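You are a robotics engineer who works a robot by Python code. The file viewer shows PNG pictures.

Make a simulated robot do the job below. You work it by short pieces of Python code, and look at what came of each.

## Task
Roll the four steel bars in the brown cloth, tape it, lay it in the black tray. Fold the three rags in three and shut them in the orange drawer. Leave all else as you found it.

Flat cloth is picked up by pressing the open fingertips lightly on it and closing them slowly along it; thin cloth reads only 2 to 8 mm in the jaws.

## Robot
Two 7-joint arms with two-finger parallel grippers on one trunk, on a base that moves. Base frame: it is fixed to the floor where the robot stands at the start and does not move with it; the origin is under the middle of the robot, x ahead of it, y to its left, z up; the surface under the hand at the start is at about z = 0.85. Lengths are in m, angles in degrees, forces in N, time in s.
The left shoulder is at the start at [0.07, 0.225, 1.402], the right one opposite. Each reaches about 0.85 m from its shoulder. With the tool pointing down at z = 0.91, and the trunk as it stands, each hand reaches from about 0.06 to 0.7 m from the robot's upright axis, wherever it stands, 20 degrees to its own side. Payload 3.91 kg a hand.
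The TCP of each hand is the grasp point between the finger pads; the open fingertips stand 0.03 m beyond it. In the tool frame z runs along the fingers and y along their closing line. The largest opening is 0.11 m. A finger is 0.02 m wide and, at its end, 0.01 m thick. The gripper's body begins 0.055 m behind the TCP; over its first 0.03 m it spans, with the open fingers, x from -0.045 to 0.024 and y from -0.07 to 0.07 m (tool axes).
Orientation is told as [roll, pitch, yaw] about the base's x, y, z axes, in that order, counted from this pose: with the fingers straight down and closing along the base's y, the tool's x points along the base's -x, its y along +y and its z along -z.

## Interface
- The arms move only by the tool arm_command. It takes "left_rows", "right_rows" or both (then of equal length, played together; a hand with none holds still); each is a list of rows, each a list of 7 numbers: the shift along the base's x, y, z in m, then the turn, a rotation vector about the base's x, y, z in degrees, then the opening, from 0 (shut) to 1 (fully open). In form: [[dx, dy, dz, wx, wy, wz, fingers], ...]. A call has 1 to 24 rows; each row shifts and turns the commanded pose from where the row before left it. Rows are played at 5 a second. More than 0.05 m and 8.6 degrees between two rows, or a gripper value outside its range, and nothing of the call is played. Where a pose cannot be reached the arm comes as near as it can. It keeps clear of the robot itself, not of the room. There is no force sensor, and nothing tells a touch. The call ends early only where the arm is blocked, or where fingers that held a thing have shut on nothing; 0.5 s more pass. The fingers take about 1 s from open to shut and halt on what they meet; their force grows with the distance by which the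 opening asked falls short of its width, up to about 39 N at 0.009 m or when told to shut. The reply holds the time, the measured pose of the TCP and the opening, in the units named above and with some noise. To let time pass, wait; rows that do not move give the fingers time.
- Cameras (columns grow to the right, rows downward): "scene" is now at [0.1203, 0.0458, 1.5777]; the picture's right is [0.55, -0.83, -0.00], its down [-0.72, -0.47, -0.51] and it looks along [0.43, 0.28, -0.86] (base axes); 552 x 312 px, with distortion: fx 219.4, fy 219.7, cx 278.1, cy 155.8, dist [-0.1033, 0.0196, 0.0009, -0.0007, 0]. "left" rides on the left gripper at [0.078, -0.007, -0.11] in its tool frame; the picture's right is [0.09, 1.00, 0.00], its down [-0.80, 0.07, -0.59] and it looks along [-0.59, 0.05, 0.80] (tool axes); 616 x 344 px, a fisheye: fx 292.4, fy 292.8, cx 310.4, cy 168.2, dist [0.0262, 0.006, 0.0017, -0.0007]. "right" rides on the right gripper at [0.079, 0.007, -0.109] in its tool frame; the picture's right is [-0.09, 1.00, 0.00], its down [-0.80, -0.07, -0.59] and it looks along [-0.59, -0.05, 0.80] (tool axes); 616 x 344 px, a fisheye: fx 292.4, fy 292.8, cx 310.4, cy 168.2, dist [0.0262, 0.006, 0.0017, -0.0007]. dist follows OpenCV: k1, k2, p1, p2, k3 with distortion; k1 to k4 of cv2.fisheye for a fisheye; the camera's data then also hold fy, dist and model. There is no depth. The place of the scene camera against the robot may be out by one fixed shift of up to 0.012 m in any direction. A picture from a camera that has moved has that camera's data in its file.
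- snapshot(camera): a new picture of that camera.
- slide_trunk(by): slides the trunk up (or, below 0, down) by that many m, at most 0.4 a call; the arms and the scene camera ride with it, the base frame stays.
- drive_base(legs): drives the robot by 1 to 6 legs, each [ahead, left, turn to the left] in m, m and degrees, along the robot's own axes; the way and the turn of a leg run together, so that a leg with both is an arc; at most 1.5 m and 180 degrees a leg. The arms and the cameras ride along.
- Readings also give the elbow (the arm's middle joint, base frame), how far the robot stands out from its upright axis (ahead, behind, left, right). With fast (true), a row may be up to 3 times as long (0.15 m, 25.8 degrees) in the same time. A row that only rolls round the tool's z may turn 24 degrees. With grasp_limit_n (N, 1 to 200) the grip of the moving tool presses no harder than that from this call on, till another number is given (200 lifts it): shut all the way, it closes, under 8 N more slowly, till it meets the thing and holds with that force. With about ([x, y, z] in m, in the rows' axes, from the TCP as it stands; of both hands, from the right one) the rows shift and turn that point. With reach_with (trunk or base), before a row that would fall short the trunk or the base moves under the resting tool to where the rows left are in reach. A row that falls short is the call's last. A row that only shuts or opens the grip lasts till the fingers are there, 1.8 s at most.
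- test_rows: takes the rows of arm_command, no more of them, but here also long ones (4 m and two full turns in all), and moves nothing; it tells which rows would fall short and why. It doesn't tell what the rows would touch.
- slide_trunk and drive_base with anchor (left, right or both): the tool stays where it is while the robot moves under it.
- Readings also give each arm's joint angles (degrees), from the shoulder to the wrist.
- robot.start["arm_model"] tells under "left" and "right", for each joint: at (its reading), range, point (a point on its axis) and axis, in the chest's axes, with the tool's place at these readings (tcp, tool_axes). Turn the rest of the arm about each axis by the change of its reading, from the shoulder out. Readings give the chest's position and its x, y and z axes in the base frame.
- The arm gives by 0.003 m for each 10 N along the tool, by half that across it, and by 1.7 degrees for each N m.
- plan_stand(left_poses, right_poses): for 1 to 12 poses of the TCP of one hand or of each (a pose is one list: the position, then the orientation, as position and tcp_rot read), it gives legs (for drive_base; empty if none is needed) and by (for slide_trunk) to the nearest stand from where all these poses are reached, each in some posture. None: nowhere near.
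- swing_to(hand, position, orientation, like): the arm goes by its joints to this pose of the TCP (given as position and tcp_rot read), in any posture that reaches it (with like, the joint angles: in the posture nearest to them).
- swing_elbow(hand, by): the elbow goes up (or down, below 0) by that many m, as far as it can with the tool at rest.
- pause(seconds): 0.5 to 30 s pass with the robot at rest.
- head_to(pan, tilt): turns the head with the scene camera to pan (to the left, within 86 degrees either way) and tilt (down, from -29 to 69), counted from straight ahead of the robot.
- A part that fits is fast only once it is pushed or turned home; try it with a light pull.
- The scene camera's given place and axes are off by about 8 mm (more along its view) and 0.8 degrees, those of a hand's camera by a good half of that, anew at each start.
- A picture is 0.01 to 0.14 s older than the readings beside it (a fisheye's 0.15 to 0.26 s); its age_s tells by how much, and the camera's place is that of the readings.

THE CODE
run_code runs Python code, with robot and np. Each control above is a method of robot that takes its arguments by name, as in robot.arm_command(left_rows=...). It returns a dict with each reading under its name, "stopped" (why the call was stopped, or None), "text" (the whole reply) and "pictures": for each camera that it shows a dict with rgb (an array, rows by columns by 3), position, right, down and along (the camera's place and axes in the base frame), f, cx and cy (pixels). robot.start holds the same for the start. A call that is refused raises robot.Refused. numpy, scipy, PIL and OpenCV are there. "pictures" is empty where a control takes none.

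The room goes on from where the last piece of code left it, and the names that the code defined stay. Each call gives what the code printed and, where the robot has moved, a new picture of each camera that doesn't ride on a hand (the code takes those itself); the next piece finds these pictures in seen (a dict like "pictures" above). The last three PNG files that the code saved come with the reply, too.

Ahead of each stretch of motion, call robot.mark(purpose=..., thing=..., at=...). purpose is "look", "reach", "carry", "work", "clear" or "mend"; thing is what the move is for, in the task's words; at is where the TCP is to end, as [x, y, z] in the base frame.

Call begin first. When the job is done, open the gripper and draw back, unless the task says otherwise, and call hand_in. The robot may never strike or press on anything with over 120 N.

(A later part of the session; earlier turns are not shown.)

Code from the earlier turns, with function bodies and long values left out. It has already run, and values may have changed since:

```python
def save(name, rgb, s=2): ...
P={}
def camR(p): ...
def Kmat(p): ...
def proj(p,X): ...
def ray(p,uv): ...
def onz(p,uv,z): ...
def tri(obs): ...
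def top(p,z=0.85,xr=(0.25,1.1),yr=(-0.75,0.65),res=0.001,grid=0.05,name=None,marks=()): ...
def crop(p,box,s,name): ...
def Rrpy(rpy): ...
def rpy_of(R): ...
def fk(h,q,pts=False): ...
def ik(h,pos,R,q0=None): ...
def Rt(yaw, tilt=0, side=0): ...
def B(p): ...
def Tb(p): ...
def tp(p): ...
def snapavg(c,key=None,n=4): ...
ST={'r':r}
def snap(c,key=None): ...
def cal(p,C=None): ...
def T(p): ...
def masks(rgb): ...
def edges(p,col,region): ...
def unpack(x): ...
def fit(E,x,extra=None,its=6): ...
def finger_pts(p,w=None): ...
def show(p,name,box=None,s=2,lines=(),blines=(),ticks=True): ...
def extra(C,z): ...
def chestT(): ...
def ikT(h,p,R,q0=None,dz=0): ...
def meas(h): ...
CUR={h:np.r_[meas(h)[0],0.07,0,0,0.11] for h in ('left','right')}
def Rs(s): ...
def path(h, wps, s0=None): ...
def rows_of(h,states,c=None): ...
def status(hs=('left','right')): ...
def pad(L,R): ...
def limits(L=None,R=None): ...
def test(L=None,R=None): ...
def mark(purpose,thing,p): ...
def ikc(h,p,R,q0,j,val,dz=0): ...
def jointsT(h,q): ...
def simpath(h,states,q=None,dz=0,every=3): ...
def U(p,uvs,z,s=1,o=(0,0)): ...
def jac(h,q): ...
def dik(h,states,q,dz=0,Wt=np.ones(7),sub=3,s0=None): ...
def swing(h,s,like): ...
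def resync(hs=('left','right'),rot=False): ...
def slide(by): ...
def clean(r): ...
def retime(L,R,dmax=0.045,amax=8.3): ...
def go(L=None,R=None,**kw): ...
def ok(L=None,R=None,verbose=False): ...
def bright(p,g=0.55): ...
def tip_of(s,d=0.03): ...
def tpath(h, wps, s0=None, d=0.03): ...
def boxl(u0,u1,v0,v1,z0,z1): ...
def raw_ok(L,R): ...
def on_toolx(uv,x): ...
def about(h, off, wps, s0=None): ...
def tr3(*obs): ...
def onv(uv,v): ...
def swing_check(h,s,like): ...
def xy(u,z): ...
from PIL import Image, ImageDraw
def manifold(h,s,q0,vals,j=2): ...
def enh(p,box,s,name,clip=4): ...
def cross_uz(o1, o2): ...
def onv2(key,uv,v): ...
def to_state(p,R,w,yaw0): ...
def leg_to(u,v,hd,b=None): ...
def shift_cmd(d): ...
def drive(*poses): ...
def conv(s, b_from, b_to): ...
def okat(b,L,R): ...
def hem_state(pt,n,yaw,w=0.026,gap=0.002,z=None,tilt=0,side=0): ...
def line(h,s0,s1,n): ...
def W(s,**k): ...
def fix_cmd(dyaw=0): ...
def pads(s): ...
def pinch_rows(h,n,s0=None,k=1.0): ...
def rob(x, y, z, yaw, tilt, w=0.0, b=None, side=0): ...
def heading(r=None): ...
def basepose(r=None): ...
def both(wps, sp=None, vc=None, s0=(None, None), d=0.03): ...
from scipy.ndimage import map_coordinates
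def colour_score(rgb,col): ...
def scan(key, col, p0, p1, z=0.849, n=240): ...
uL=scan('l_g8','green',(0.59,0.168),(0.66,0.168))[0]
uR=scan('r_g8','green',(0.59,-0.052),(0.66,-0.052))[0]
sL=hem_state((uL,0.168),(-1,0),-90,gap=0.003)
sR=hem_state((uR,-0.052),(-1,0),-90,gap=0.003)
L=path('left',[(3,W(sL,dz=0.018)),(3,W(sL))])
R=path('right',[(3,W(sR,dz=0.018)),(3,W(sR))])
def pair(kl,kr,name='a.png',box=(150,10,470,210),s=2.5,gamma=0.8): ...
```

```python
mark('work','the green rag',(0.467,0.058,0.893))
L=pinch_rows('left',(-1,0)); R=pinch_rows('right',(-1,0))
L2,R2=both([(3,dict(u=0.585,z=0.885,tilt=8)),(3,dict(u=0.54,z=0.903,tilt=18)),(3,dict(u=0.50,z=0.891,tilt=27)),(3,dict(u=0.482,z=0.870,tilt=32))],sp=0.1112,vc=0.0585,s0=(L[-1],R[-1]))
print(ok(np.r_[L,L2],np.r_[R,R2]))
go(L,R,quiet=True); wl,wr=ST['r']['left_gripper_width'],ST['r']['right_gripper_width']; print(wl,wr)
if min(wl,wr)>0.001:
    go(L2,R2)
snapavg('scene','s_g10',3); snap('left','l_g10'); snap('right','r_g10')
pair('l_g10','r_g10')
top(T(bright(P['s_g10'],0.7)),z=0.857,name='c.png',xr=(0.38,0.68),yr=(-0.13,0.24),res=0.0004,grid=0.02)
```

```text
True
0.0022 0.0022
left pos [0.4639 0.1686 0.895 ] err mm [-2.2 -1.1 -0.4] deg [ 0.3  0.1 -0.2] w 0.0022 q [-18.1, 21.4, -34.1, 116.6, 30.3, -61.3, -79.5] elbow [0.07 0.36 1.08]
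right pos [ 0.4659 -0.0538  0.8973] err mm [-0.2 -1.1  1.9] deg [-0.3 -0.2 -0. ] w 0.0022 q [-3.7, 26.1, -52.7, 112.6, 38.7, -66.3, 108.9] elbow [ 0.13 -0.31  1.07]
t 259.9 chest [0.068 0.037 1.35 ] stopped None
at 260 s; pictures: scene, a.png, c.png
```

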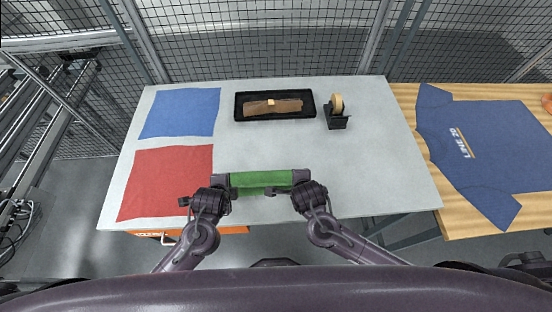

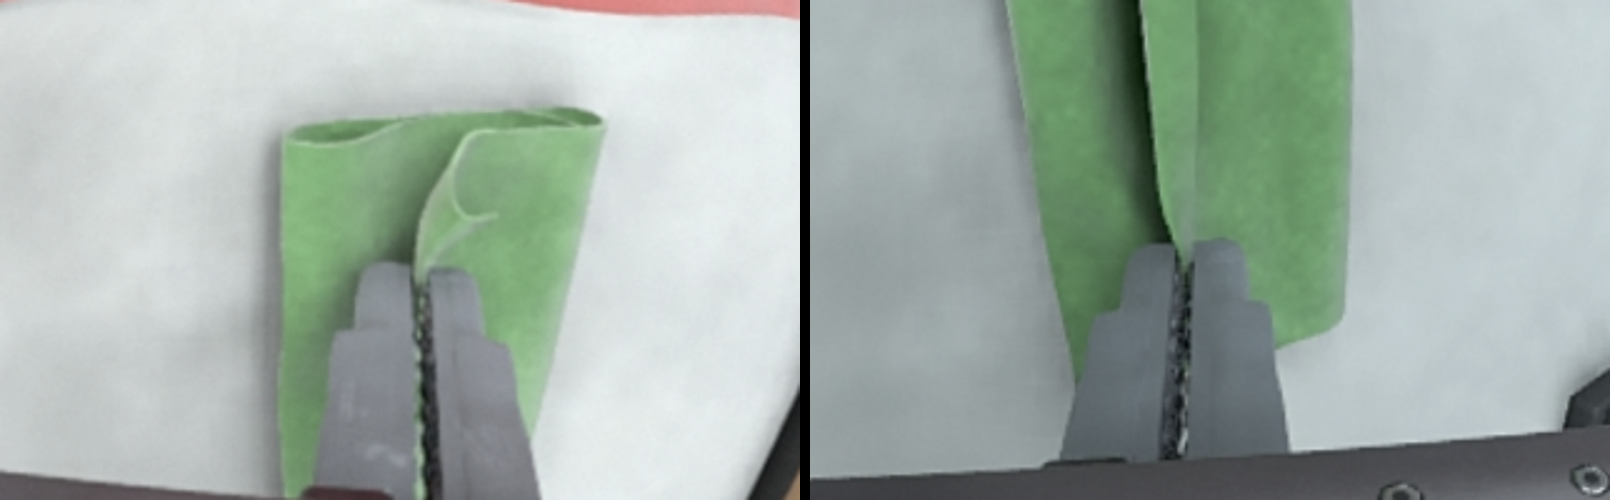

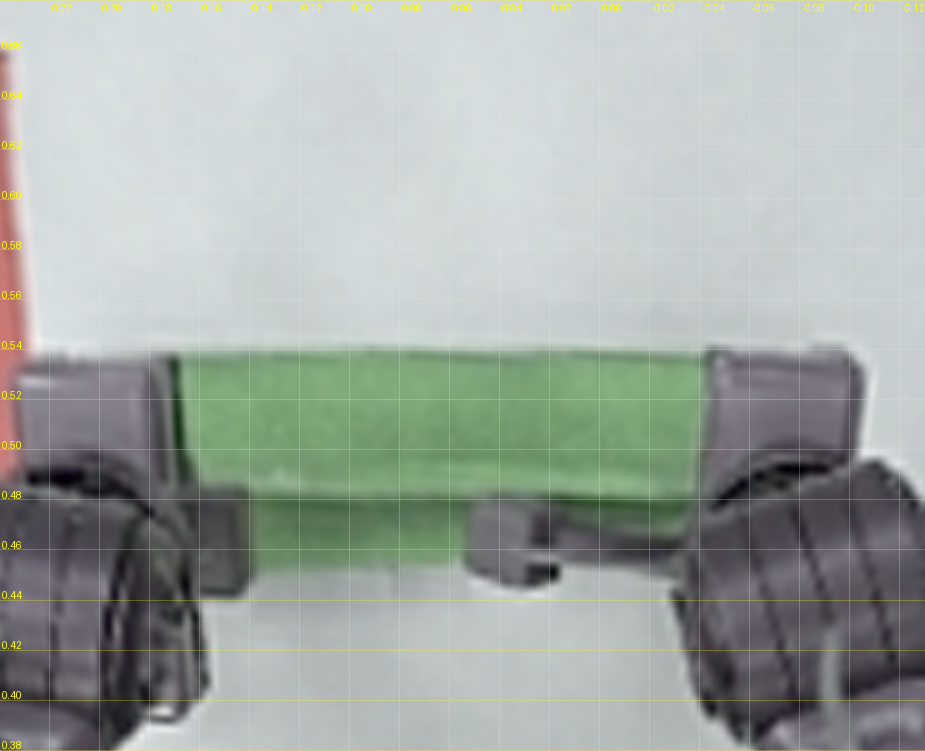

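```python
mark('clear','the green rag',(0.42,0.058,0.92))
L,R=both([(2,dict(du=-0.007,dz=0.001,w=0.014)),(2,dict(du=-0.012,dz=0.003,w=0.016)),(3,dict(u=0.435,z=0.895,w=0.03,tilt=22))])
print(ok(L,R))
go(L,R)
snapavg('scene','s_g11',4); snap('left','l_g11'); snap('right','r_g11')
pair('l_g11','r_g11')
top(T(bright(P['s_g11'],0.7)),z=0.857,name='c.png',xr=(0.38,0.68),yr=(-0.13,0.24),res=0.0004,grid=0.02)
show(bright(P['s_g5'],0.7),'b.png',(115,205,265,260),9)
```

```text
True
left pos [0.422  0.1689 0.9228] err mm [-1.7 -0.8 -0. ] deg [-0.2  0.1 -0.3] w 0.0303 q [-18.7, 24.1, -35.8, 125.0, 34.8, -76.9, -82.1] elbow [0.07 0.37 1.08]
right pos [ 0.4236 -0.0543  0.9244] err mm [-0.2 -1.6  1.6] deg [-0.5 -0.4  0.1] w 0.0303 q [-1.9, 28.8, -56.0, 120.6, 43.8, -81.8, 106.2] elbow [ 0.13 -0.32  1.08]
t 262.1 chest [0.068 0.036 1.349] stopped None
at 262 s; pictures: scene, a.png, c.png, b.png
```

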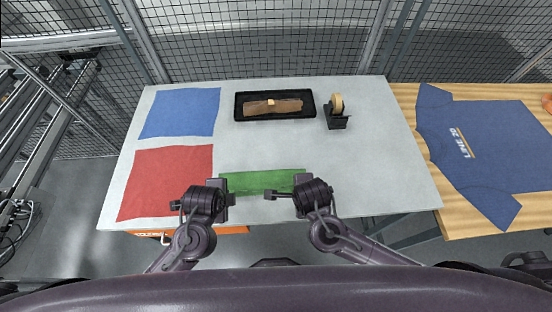

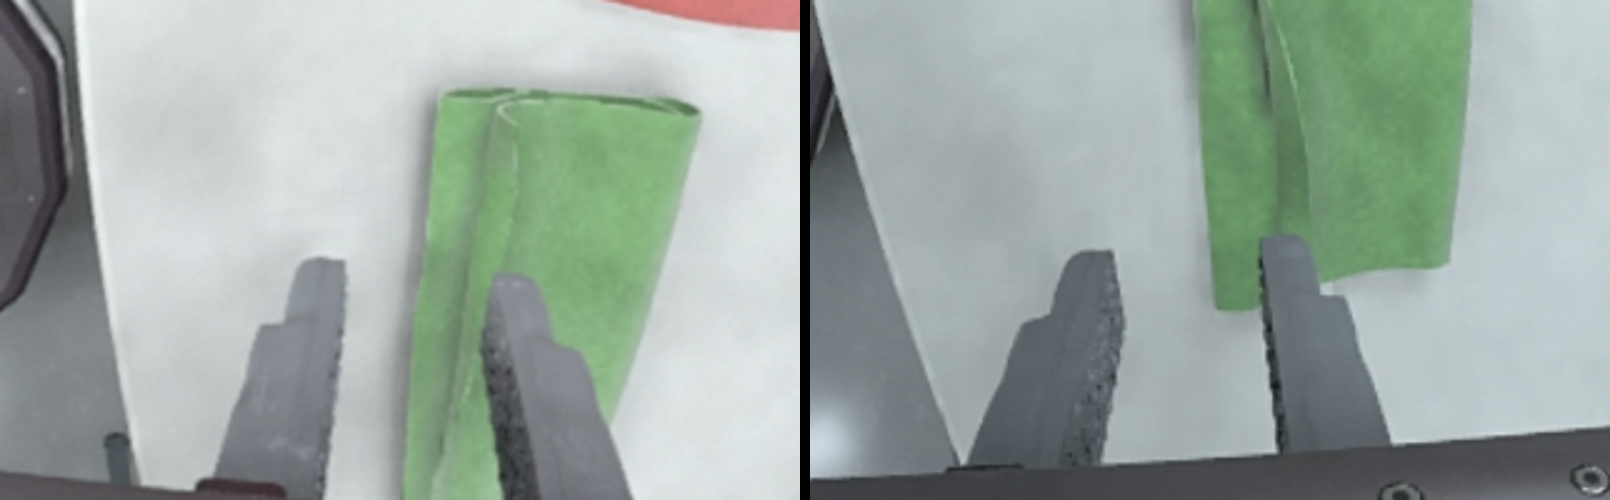

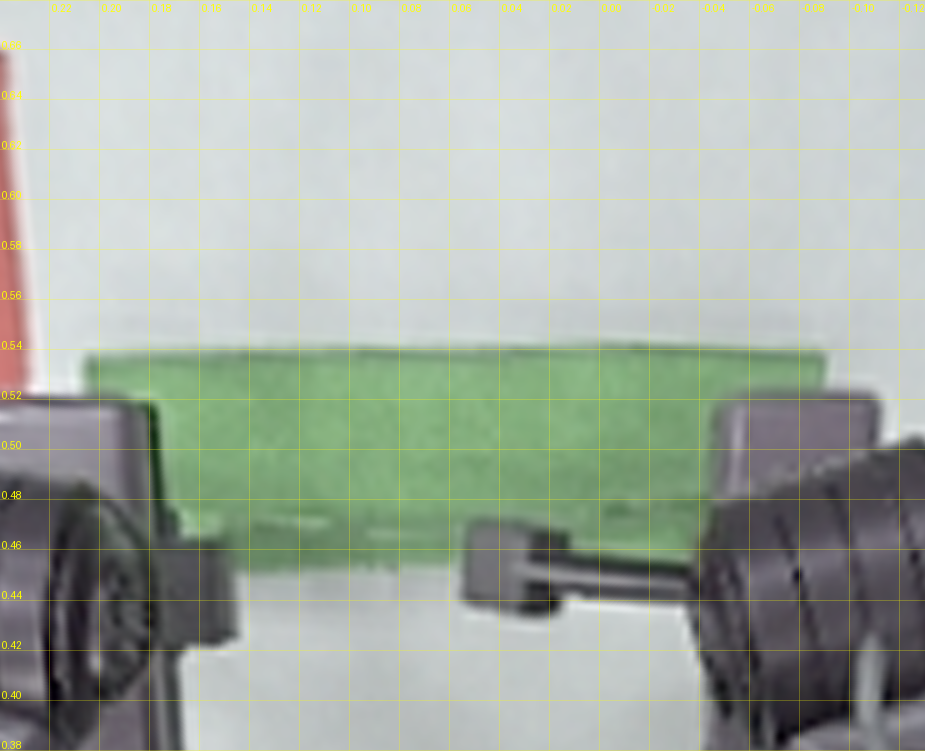

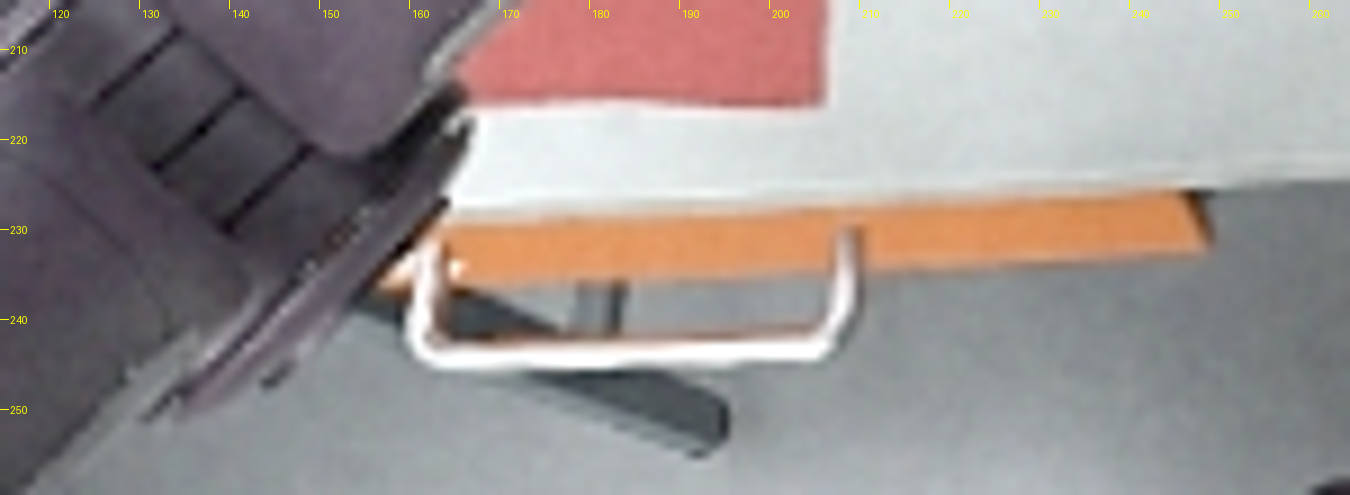

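```python
print(U(P['s_g5'],[(166,244),(185,243.7),(203,243.2)],0.764).round(4))
print(U(P['s1'],[(163,265.5),(198,265)],0.764).round(4), U(P['s0'],[(262,184),(280,200)],0.764).round(4))
print(cross_uz(('s_g5',(185,243.7)),('s_g0',(0,0))) if False else '')
for z in (0.68,0.70,0.72): print('face bottom right',z,U(P['s_g5'],[(248,232)],z).round(3),U(P['s1'],[(244,257)],z).round(3),U(P['s0'],[(313.5,224)],z).round(3))
for tl0,tl1 in [(35,10),(35,0),(30,20),(40,25)]:
    L=path('left',[(4,dict(u=0.33,v=0.26,z=0.90,tilt=28,w=0.036)),(4,dict(u=0.285,v=0.33,z=0.815,tilt=tl0)),(4,dict(u=0.312,z=0.772)),(12,dict(u=0.04,tilt=tl1))])
    print(tl0,tl1,ok(L,None))
```

```text
[[0.3281 0.3918 0.764 ]
 [0.3275 0.3261 0.764 ]
 [0.3273 0.2649 0.764 ]]
[[0.33   0.3939 0.764 ]
 [0.3287 0.2668 0.764 ]] [[0.3318 0.366  0.764 ]
 [0.3351 0.2669 0.764 ]]

face bottom right 0.68 [[0.375 0.124 0.68 ]] [[0.37  0.115 0.68 ]] [[0.381 0.118 0.68 ]]
face bottom right 0.7 [[0.371 0.122 0.7  ]] [[0.365 0.112 0.7  ]] [[0.375 0.117 0.7  ]]
face bottom right 0.72 [[0.367 0.12  0.72 ]] [[0.36 0.11 0.72]] [[0.369 0.116 0.72 ]]
35 10 True
35 0 True
30 20 True
40 25 True
at 262 s; pictures: scene
```

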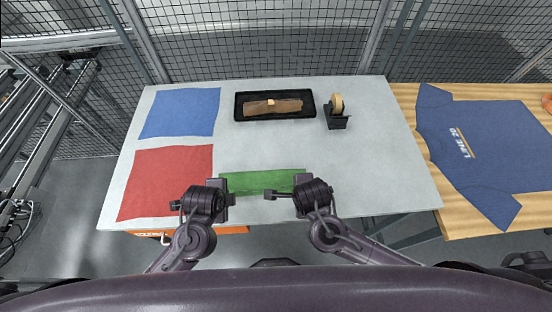

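```python
bar=np.array([0.328,0.328,0.764]); axh=np.array([0.5,0,-0.866])
L=tpath('left',[(4,dict(u=0.345,v=0.255,z=0.885,tilt=27,w=0.032)),(4,dict(p=bar-0.035*axh,tilt=30))])
print(ok(L,None), [tip_of(s)[[0,2]].round(3).tolist() for s in L])
L=tpath('left',[(4,dict(u=0.325,v=0.255,z=0.885,tilt=27,w=0.032)),(2,dict(u=0.296,v=0.31,z=0.835,tilt=30)),(2,dict(p=bar-0.03*axh,tilt=30))])
print(ok(L,None), [tip_of(s)[[0,2]].round(3).tolist() for s in L])
mark('reach','the orange drawer',bar-0.015*axh)
go(L,None)
snapavg('left','l_d0',3)
show(bright(P['l_d0'],0.7),'a.png',(100,0,520,220),3,lines=[[bar+[0,-0.08,0],bar+[0,0.08,0]]])
```

```text
True [[0.407, 0.894], [0.382, 0.892], [0.361, 0.889], [0.345, 0.885], [0.333, 0.874], [0.322, 0.854], [0.315, 0.826], [0.31, 0.794]]
True [[0.401, 0.894], [0.371, 0.893], [0.346, 0.889], [0.325, 0.885], [0.306, 0.865], [0.296, 0.835], [0.3, 0.812], [0.313, 0.79]]
left pos [0.296  0.3275 0.815 ] err mm [-2.  -0.5 -1. ] deg [-0.2  0.  -0.4] w 0.0303 q [-57.5, 42.6, -10.2, 117.2, 9.7, -28.6, -51.5] elbow [-0.04  0.46  1.21]
t 264.3 chest [0.067 0.038 1.35 ] stopped None
at 264 s; pictures: scene, a.png
```

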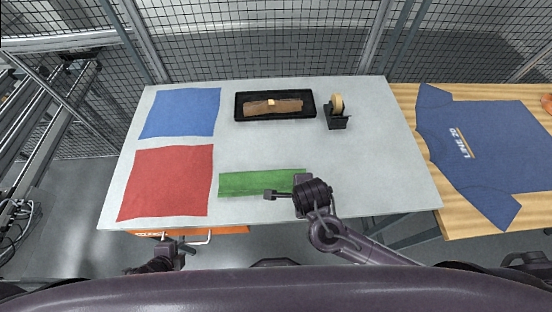

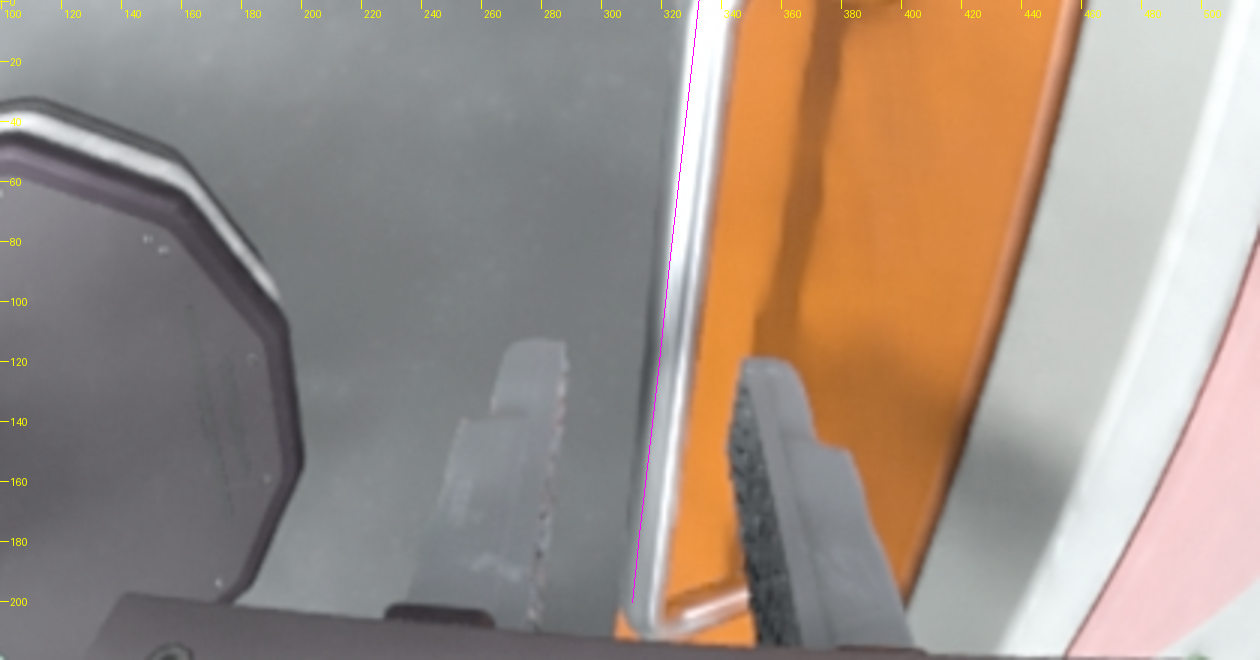

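```python
bar=np.array([0.3298,0.328,0.7648]); barc=bar+[0.0018,0,0.0008]
L=tpath('left',[(4,dict(p=barc,w=0.03)),(3,dict(w=0.008)),(1,dict(w=0.0))],d=0.015)
print(ok(L,None))
go(L,None,grasp_limit_n=200)
mark('work','the orange drawer',(0.05,0.328,0.78))
L=tpath('left',[(4,dict(du=-0.03,tilt=28))],d=0.015)
go(L,None)
snapavg('left','l_d1',2)
show(bright(P['l_d1'],0.7),'a.png',(100,0,520,220),3)
```

```text
True
left pos [0.3235 0.3275 0.7789] err mm [-0.6 -0.5  0.3] deg [-0.2 -0.3  0.4] w 0.0118 q [-47.4, 38.9, -14.1, 108.4, 7.4, -28.0, -51.8] elbow [-0.02  0.45  1.18]
t 267.1 chest [0.068 0.038 1.35 ] stopped None
left pos [0.2939 0.3272 0.7791] err mm [-0.6 -0.8  0.3] deg [-0.6 -0.6  0.4] w 0.0118 q [-51.9, 40.0, -13.8, 109.9, 8.5, -26.9, -51.4] elbow [-0.03  0.45  1.19]
t 268.4 chest [0.067 0.037 1.35 ] stopped None
at 268 s; pictures: scene, a.png
```

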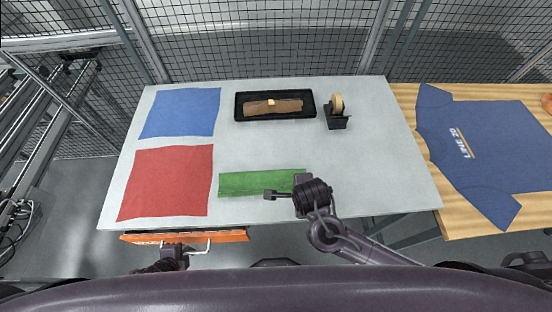

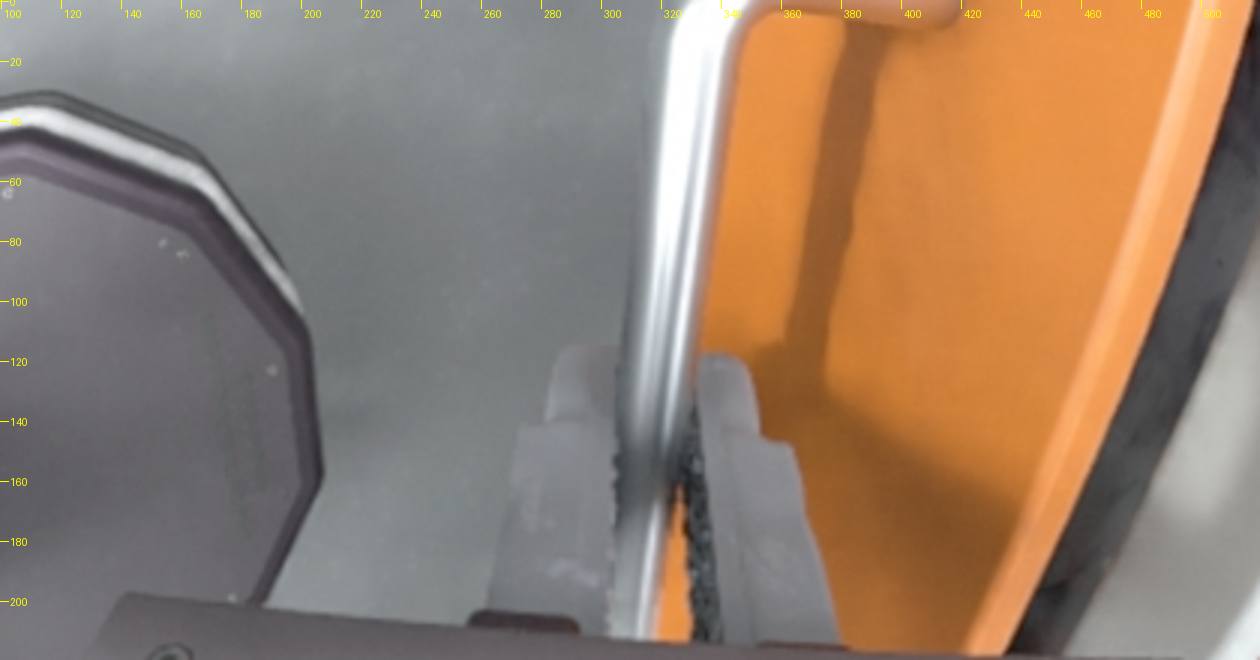

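```python
L=tpath('left',[(9,dict(du=-0.18,tilt=16))],d=0.015)
print(ok(L,None))
go(L,None)
snapavg('left','l_d2',2); snapavg('scene','s_d2',3)
show(bright(P['l_d2'],0.6),'a.png',(0,0,616,344),2)
show(bright(P['s_d2'],0.6),'b.png',(90,200,280,290),7)
```

```text
True
left pos [0.1155 0.3256 0.7806] err mm [-1.9 -2.4  0.6] deg [-0.7 -0.6  0.4] w 0.0118 q [-66.6, 54.4, -29.4, 112.3, 26.0, -23.9, -43.9] elbow [-0.02  0.5   1.26]
t 270.5 chest [0.066 0.037 1.35 ] stopped None
at 271 s; pictures: scene, a.png, b.png
```

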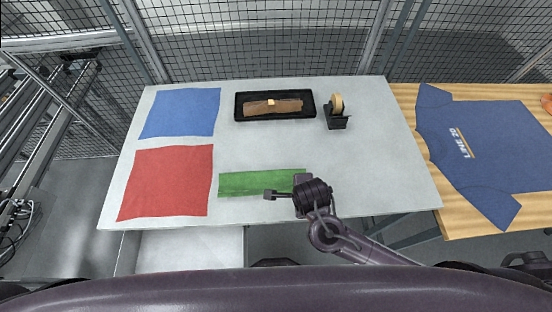

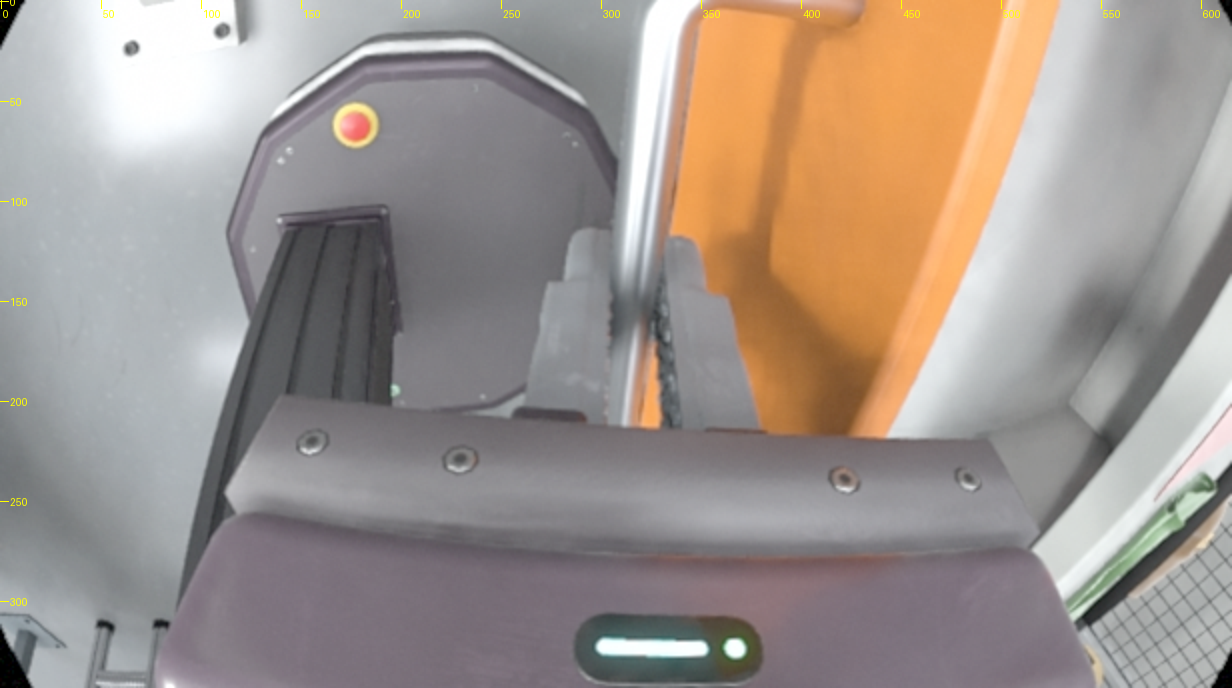

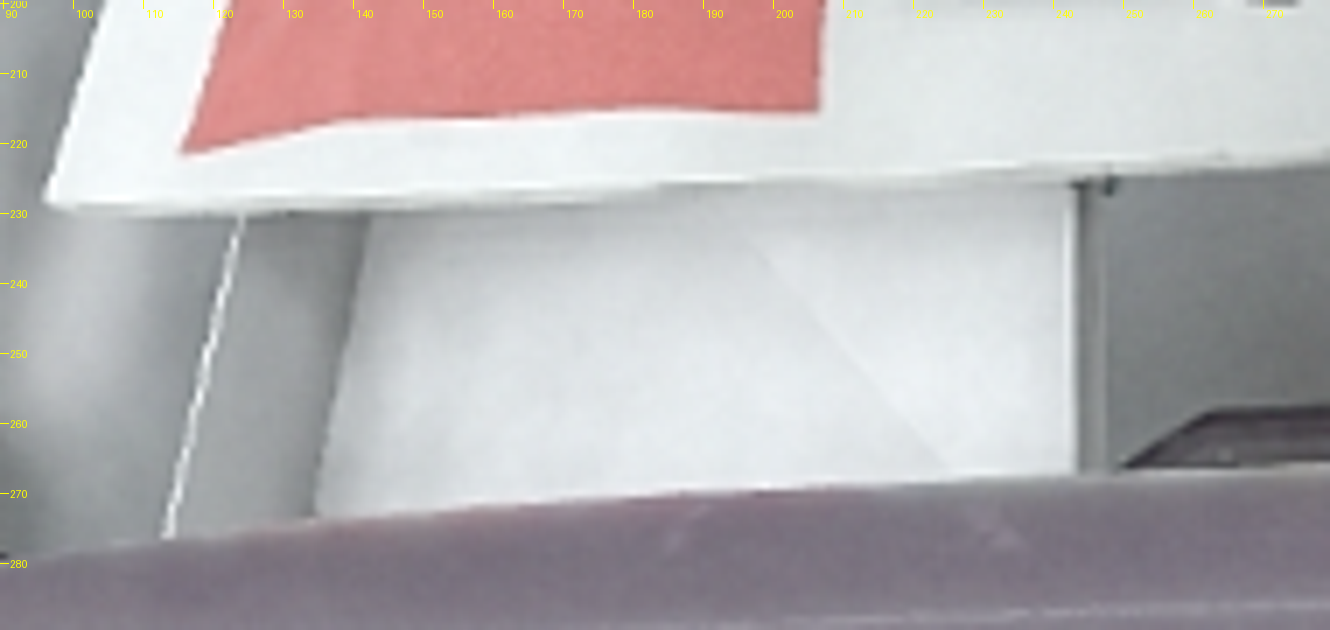

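```python
for z in (0.69,0.70,0.71,0.72):
    print(z,'back right corner',U(P['l_d2'],[(535,201),(500,212),(600,100)],z).round(3).tolist(),'left foot',U(P['s_d2'],[(142,232),(134,272)],z).round(3).tolist(),'right outer foot',U(P['s_d2'],[(247.3,235),(247.5,262)],z).round(3).tolist())
for z in (0.78,0.79,0.80,0.81):
    print(z,'left top',U(P['s_d2'],[(123.5,232),(113.5,275)],z).round(3).tolist(),'right top',U(P['s_d2'],[(242.3,235),(242.6,262)],z).round(3).tolist())
print('face top edge',cross_uz(('l_d2',(477,120)),('l_d0',(433,120))) )
for k,uv in (('l_d0',(433,110)),('l_d1',(484,120)),('l_d2',(468,120))):
    print(k,[U(P[k],[uv],z)[0].round(3).tolist() for z in (0.80,0.81,0.82)])
for tl in (16,8,2):
    print(tl,ok(tpath('left',[(7,dict(du=-0.07,tilt=tl))],d=0.015),None))
```

```text
0.69 back right corner [[0.627, 0.112, 0.69], [0.504, 0.113, 0.69], [0.67, 0.341, 0.69]] left foot [[0.384, 0.532, 0.69], [0.243, 0.532, 0.69]] right outer foot [[0.36, 0.127, 0.69], [0.267, 0.126, 0.69]]
0.7 back right corner [[0.598, 0.127, 0.7], [0.481, 0.128, 0.7], [0.639, 0.344, 0.7]] left foot [[0.382, 0.526, 0.7], [0.243, 0.526, 0.7]] right outer foot [[0.358, 0.125, 0.7], [0.266, 0.124, 0.7]]
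0.71 back right corner [[0.569, 0.143, 0.71], [0.459, 0.143, 0.71], [0.608, 0.347, 0.71]] left foot [[0.38, 0.52, 0.71], [0.242, 0.52, 0.71]] right outer foot [[0.356, 0.124, 0.71], [0.265, 0.123, 0.71]]
0.72 back right corner [[0.541, 0.158, 0.72], [0.437, 0.159, 0.72], [0.577, 0.351, 0.72]] left foot [[0.378, 0.514, 0.72], [0.242, 0.513, 0.72]] right outer foot [[0.354, 0.123, 0.72], [0.265, 0.122, 0.72]]
0.78 left top [[0.366, 0.545, 0.78], [0.23, 0.545, 0.78]] right top [[0.344, 0.132, 0.78], [0.26, 0.13, 0.78]]
0.79 left top [[0.363, 0.538, 0.79], [0.229, 0.538, 0.79]] right top [[0.342, 0.131, 0.79], [0.26, 0.129, 0.79]]
0.8 left top [[0.361, 0.531, 0.8], [0.229, 0.531, 0.8]] right top [[0.34, 0.129, 0.8], [0.259, 0.128, 0.8]]
0.81 left top [[0.359, 0.524, 0.81], [0.229, 0.524, 0.81]] right top [[0.338, 0.128, 0.81], [0.258, 0.126, 0.81]]
face top edge (array([-0.9544,  1.6598]), [0.851, 0.985])
l_d0 [[0.395, 0.334, 0.8], [0.38, 0.341, 0.81], [0.364, 0.348, 0.82]]
l_d1 [[0.391, 0.349, 0.8], [0.368, 0.357, 0.81], [0.345, 0.365, 0.82]]
l_d2 [[0.177, 0.358, 0.8], [0.164, 0.363, 0.81], [0.152, 0.369, 0.82]]
16 True
8 True
2 True
at 271 s; pictures: scene
```

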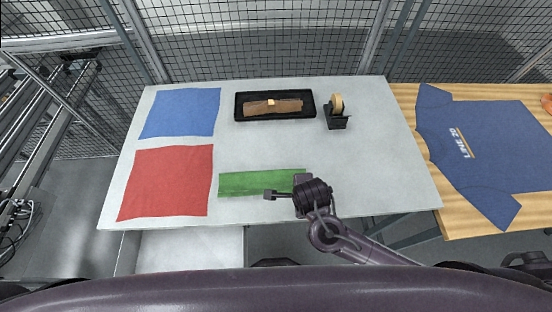

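```python
L=tpath('left',[(7,dict(du=-0.07,tilt=6))],d=0.015)
go(L,None)
```

```text
left pos [0.0482 0.3251 0.7813] err mm [-1.9 -2.9  0.8] deg [-0.8 -0.4  0.4] w 0.0118 q [-62.6, 62.3, -42.1, 112.2, 26.4, -29.2, -34.8] elbow [0.01 0.52 1.27]
t 272.4 chest [0.067 0.037 1.349] stopped None
at 272 s; pictures: scene
```

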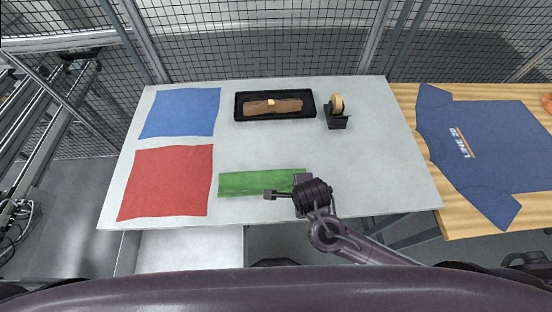

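```python
mark('clear','the orange drawer',(0.06,0.328,0.88))
go(tpath('left',[(2,dict(w=0.03,du=-0.001))],d=0.015),None,quiet=True)
L=tpath('left',[(3,dict(u=0.05,z=0.835,tilt=2)),(3,dict(u=0.15,v=0.30,z=0.885,tilt=6)),(6,dict(u=0.42,v=0.20,z=0.905,tilt=3)),(4,dict(u=0.528,v=0.166,z=0.885,tilt=-9,w=0.028))])
R=tpath('right',[(8,dict()),(4,dict(u=0.475,z=0.905,tilt=6)),(4,dict(u=0.528,v=-0.052,z=0.885,tilt=-9,w=0.028))])
print(ok(L,R))
mark('reach','the green rag',(0.532,0.166,0.883))
go(L,R,grasp_limit_n=20)
snapavg('left','l_g12',3); snapavg('right','r_g12',3); snapavg('scene','s_g12',3)
pair('l_g12','r_g12',box=(190,10,410,190),s=3.6)
```

```text
left hand would fall short: row 7, 8 (row 7: joint 4 at its end (1 is at the shoulder); short by 0.022 m and 0.0 degrees; another posture of the arm reaches the last pose
Traceback (most recent call last):
  File "code164", line 7, in <module>
    go(L,R,grasp_limit_n=20)
    ~~^^^^^^^^^^^^^^^^^^^^^^
  File "code31", line 14, in go
    return _go(L,R,**kw)
  File "code26", line 13, in go
    if 'every row' not in t['text']: raise RuntimeError(t['text'])
                                     ^^^^^^^^^^^^^^^^^^^^^^^^^^^^^
RuntimeError: left hand would fall short: row 7, 8 (row 7: joint 4 at its end (1 is at the shoulder); short by 0.022 m and 0.0 degrees; another posture of the arm reaches the last pose; with reach_with the robot looks for a place from which the rows are in reach)
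at 273 s; pictures: scene
```

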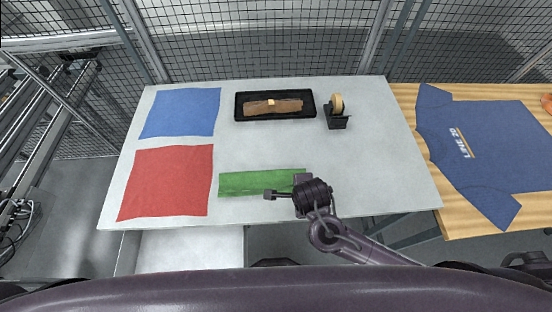

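```python
L=tpath('left',[(3,dict(u=0.05,z=0.832,tilt=2)),(3,dict(u=0.16,v=0.32,z=0.84,tilt=2)),(4,dict(u=0.31,v=0.26,z=0.878,tilt=0)),(3,dict(u=0.43,v=0.20,z=0.898,tilt=-3)),(4,dict(u=0.528,v=0.166,z=0.885,tilt=-9,w=0.028))])
R=tpath('right',[(9,dict()),(4,dict(u=0.475,z=0.905,tilt=6)),(4,dict(u=0.528,v=-0.052,z=0.885,tilt=-9,w=0.028))])
r=ok(L,R); print(r)
if r is True:
    go(L,R,grasp_limit_n=20)
    snapavg('left','l_g12',3); snapavg('right','r_g12',3); snapavg('scene','s_g12',3)
    pair('l_g12','r_g12',box=(190,10,410,190),s=3.6)
```

```text
True
left pos [0.5312 0.1652 0.9142] err mm [-1.5 -0.8 -0.4] deg [-0.1  0.1 -0.2] w 0.0296 q [75.3, 27.3, -100.9, 79.8, -75.6, -2.7, 52.9] elbow [0.4  0.38 1.28]
right pos [ 0.5325 -0.0528  0.9157] err mm [-0.2 -0.8  1.1] deg [ 0.  -0.2  0.2] w 0.0274 q [15.4, -0.7, -27.9, 85.2, 31.6, -109.8, 85.2] elbow [ 0.23 -0.18  1.06]
t 278.3 chest [0.072 0.037 1.35 ] stopped None
at 278 s; pictures: scene, a.png
```

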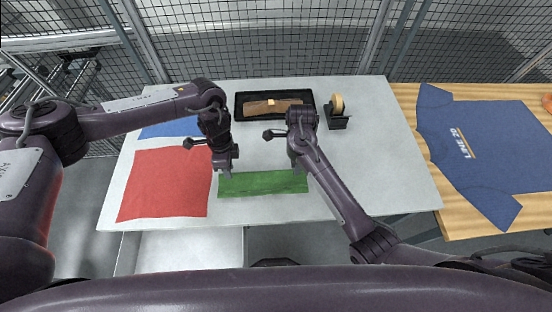

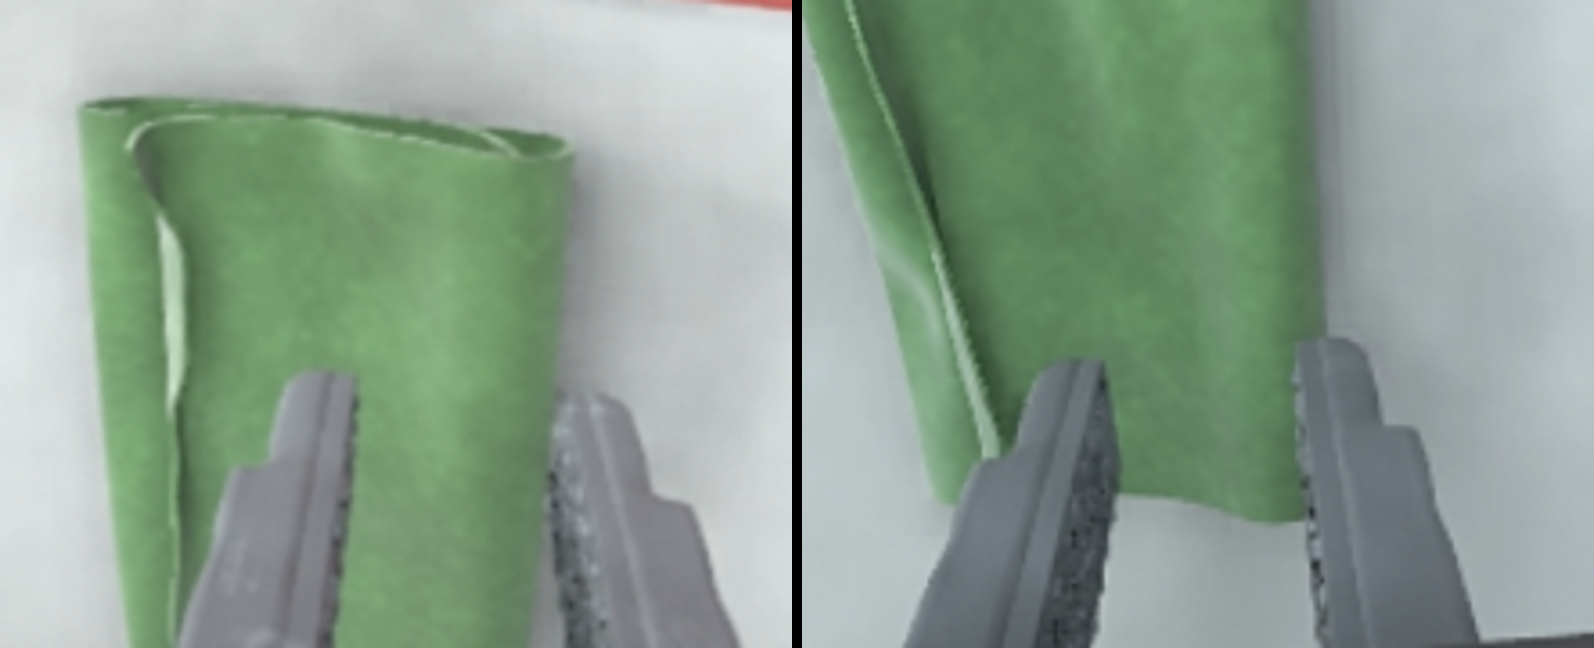

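```python
for v in (0.18,0.166,0.15): print('L',v,scan('l_g12','green',(0.51,v),(0.548,v),z=0.856))
for v in (-0.02,-0.035,-0.052): print('R',v,scan('r_g12','green',(0.51,v),(0.548,v),z=0.856))
print([scan('s_g12','green',(0.50,v),(0.57,v),z=0.856).round(4)[0] for v in (0.12,0.06,0.0,-0.02)])
S3=(0.06,0.36,0); now=basepose()
L1,R1=both([(3,dict(z=0.853)),(5,dict(u=0.50,z=0.945,tilt=8))])
l0=conv(L1[-1],now,S3); r0=conv(R1[-1],now,S3)
L2,R2=both([(5,dict(u=0.35,z=0.925,tilt=15)),(5,dict(u=0.335,z=0.78,tilt=25)),(5,dict(u=0.275,z=0.712,tilt=25)),(4,dict(u=0.26,z=0.80,tilt=10)),(6,dict(u=0.40,z=0.89,tilt=0))],sp=0.109,vc=0.30,s0=(l0,r0))
f=lambda a: np.array([conv(s,S3,now) for s in a])
print(ok(np.r_[L1,f(L2)],np.r_[R1,f(R2)]))
manifold('left',CUR['left'],ST['r']['left_joint angles'],range(-100,0,15))
```

```text
L 0.18 [0.53782427 0.18      ]
L 0.166 [0.53861925 0.166     ]
L 0.15 [0.53957322 0.15      ]
R -0.02 [ 0.54323013 -0.02      ]
R -0.035 [ 0.54323013 -0.035     ]
R -0.052 [ 0.54307113 -0.052     ]
[np.float64(0.5407), np.float64(0.5404), np.float64(0.5416), np.float64(0.5413)]
True
-100 [  75.   27. -100.   78.  -76.   -3.   52.] 0.0 elbow [0.41 0.38 1.27]
-85 [ 68.  28. -89.  76. -82. -10.  49.] 0.2 elbow [0.4  0.38 1.25]
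-70 [ 68.  28. -89.  77. -82. -10.  48.] 1.0 elbow [0.4  0.38 1.24]
-55 [ 67.  28. -88.  77. -82. -11.  48.] 1.8 elbow [0.39 0.38 1.24]
-40 [ 67.  28. -88.  77. -82. -11.  48.] 2.6 elbow [0.39 0.38 1.24]
-25 [ 66.  28. -87.  77. -82. -11.  48.] 3.4 elbow [0.39 0.38 1.24]
-10 [ 66.  29. -87.  77. -82. -12.  48.] 4.2 elbow [0.39 0.38 1.24]
at 278 s; pictures: scene
```

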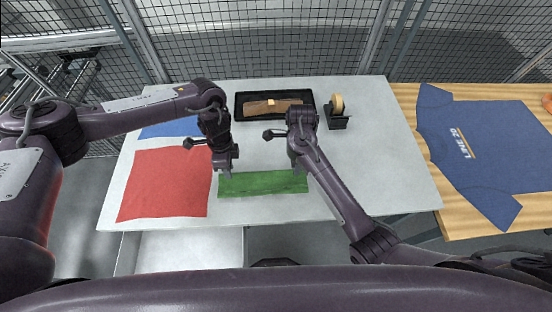

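```python
L=tpath('left',[(4,dict(u=0.5395+0.0035-0.014,v=0.166,z=0.8515))]); R=tpath('right',[(4,dict(u=0.5425+0.0025-0.014,z=0.8515))])
go(L,R)
snap('left','l_g13'); snap('right','r_g13')
pair('l_g13','r_g13',box=(190,10,410,190),s=3.6)
```

```text
left pos [0.5322 0.1658 0.8831] err mm [-1.5 -0.2  2. ] deg [-0.  -0.3 -0.3] w 0.0259 q [72.3, 25.3, -102.2, 74.9, -72.2, -3.9, 50.2] elbow [0.4  0.37 1.26]
right pos [ 0.5347 -0.0521  0.8833] err mm [-1.  -0.1  2.2] deg [ 0.  -0.4  0.2] w 0.0274 q [14.7, -3.1, -25.7, 79.6, 31.4, -103.8, 83.4] elbow [ 0.23 -0.17  1.06]
t 279.7 chest [0.07  0.037 1.35 ] stopped None
at 280 s; pictures: scene, a.png
```

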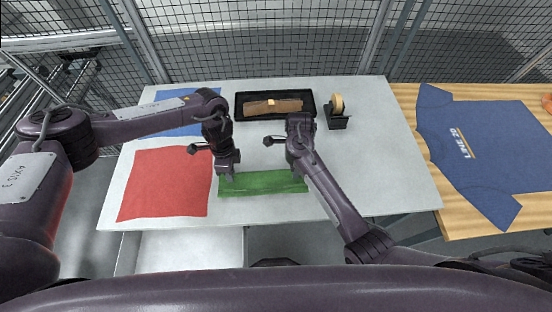

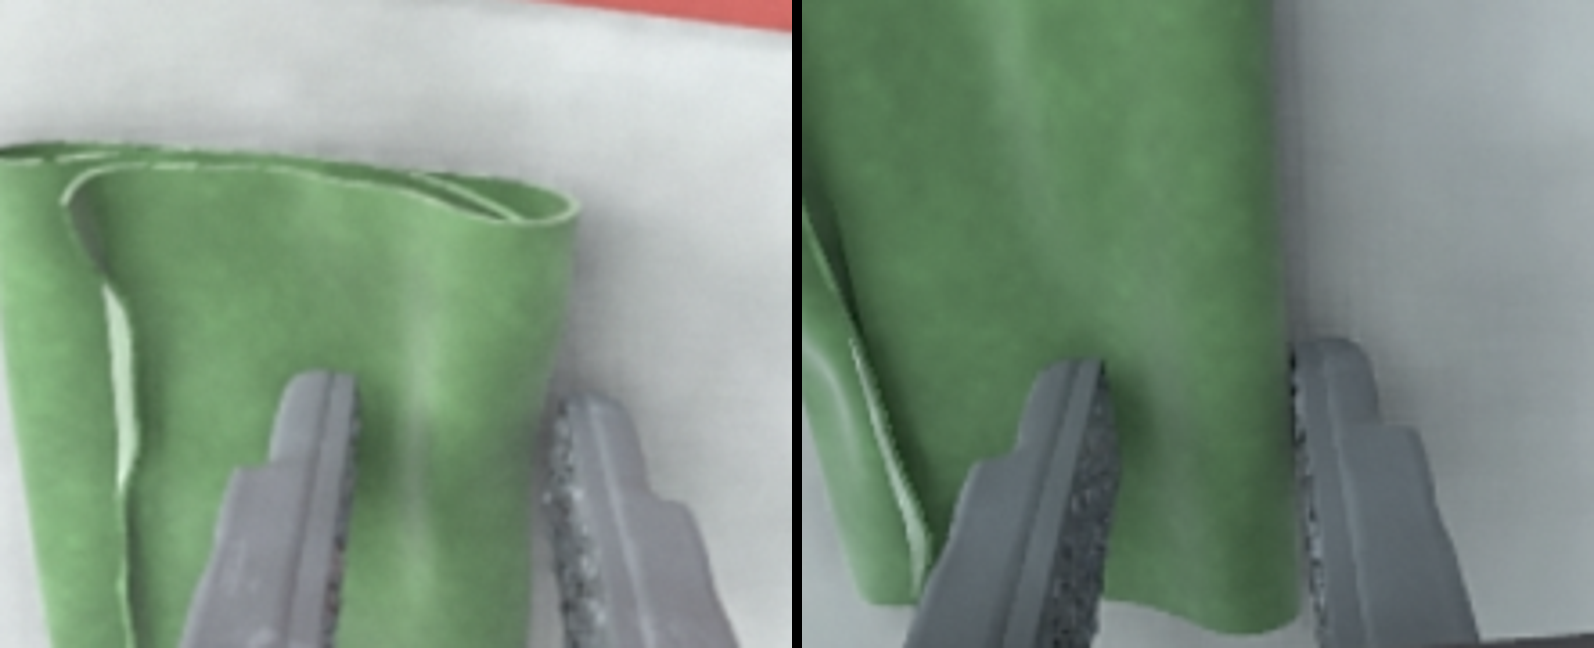

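```python
mark('work','the green rag',CUR['left'])
wp=[(3,dict(w=0.014,du=-0.006,tilt=-6,dz=0.0004)),(1,dict(w=0.0,du=-0.004,tilt=-5,dz=0.0004)),(2,dict(du=-0.001))]
go(tpath('left',wp),tpath('right',wp))
wl,wr=ST['r']['left_gripper_width'],ST['r']['right_gripper_width']
mark('carry','the green rag',(0.26,0.30,0.74))
if min(wl,wr)>0.001:
    L,R=both([(3,dict(u=0.510,z=0.885,tilt=0)),(4,dict(u=0.47,z=0.935,tilt=8))],sp=0.110,vc=0.057)
    go(L,R)
snap('left','l_g14'); snap('right','r_g14'); snapavg('scene','s_g14',2)
pair('l_g14','r_g14',box=(190,0,410,190),s=3.6)
show(bright(P['s_g14'],0.7),'b.png',(200,140,330,220),9)
```

```text
left pos [0.5188 0.1653 0.8824] err mm [-1.8 -0.7  0.2] deg [-0.3 -0.1 -0.3] w 0.0041 q [71.6, 29.2, -102.2, 83.0, -69.5, -9.4, 53.6] elbow [0.4  0.39 1.26]
right pos [ 0.5221 -0.0525  0.8839] err mm [-0.5 -0.5  1.7] deg [-0.3 -0.3  0.3] w 0.0074 q [10.7, -0.7, -28.3, 85.8, 32.9, -101.5, 84.4] elbow [ 0.21 -0.18  1.06]
t 281.4 chest [0.071 0.037 1.35 ] stopped None
left pos [0.464  0.1663 0.9642] err mm [-1.8 -0.7 -0.5] deg [-0.1  0.  -0.3] w 0.0033 q [78.9, 41.0, -102.3, 114.9, -72.9, -23.6, 72.2] elbow [0.37 0.44 1.3 ]
right pos [ 0.466  -0.0539  0.9665] err mm [ 0.2 -0.9  1.8] deg [-0.4 -0.   0.1] w 0.0074 q [4.6, 15.7, -41.8, 115.1, 37.2, -105.0, 96.3] elbow [ 0.17 -0.26  1.06]
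t 284.2 chest [0.07  0.037 1.35 ] stopped None
at 284 s; pictures: scene, a.png, b.png
```

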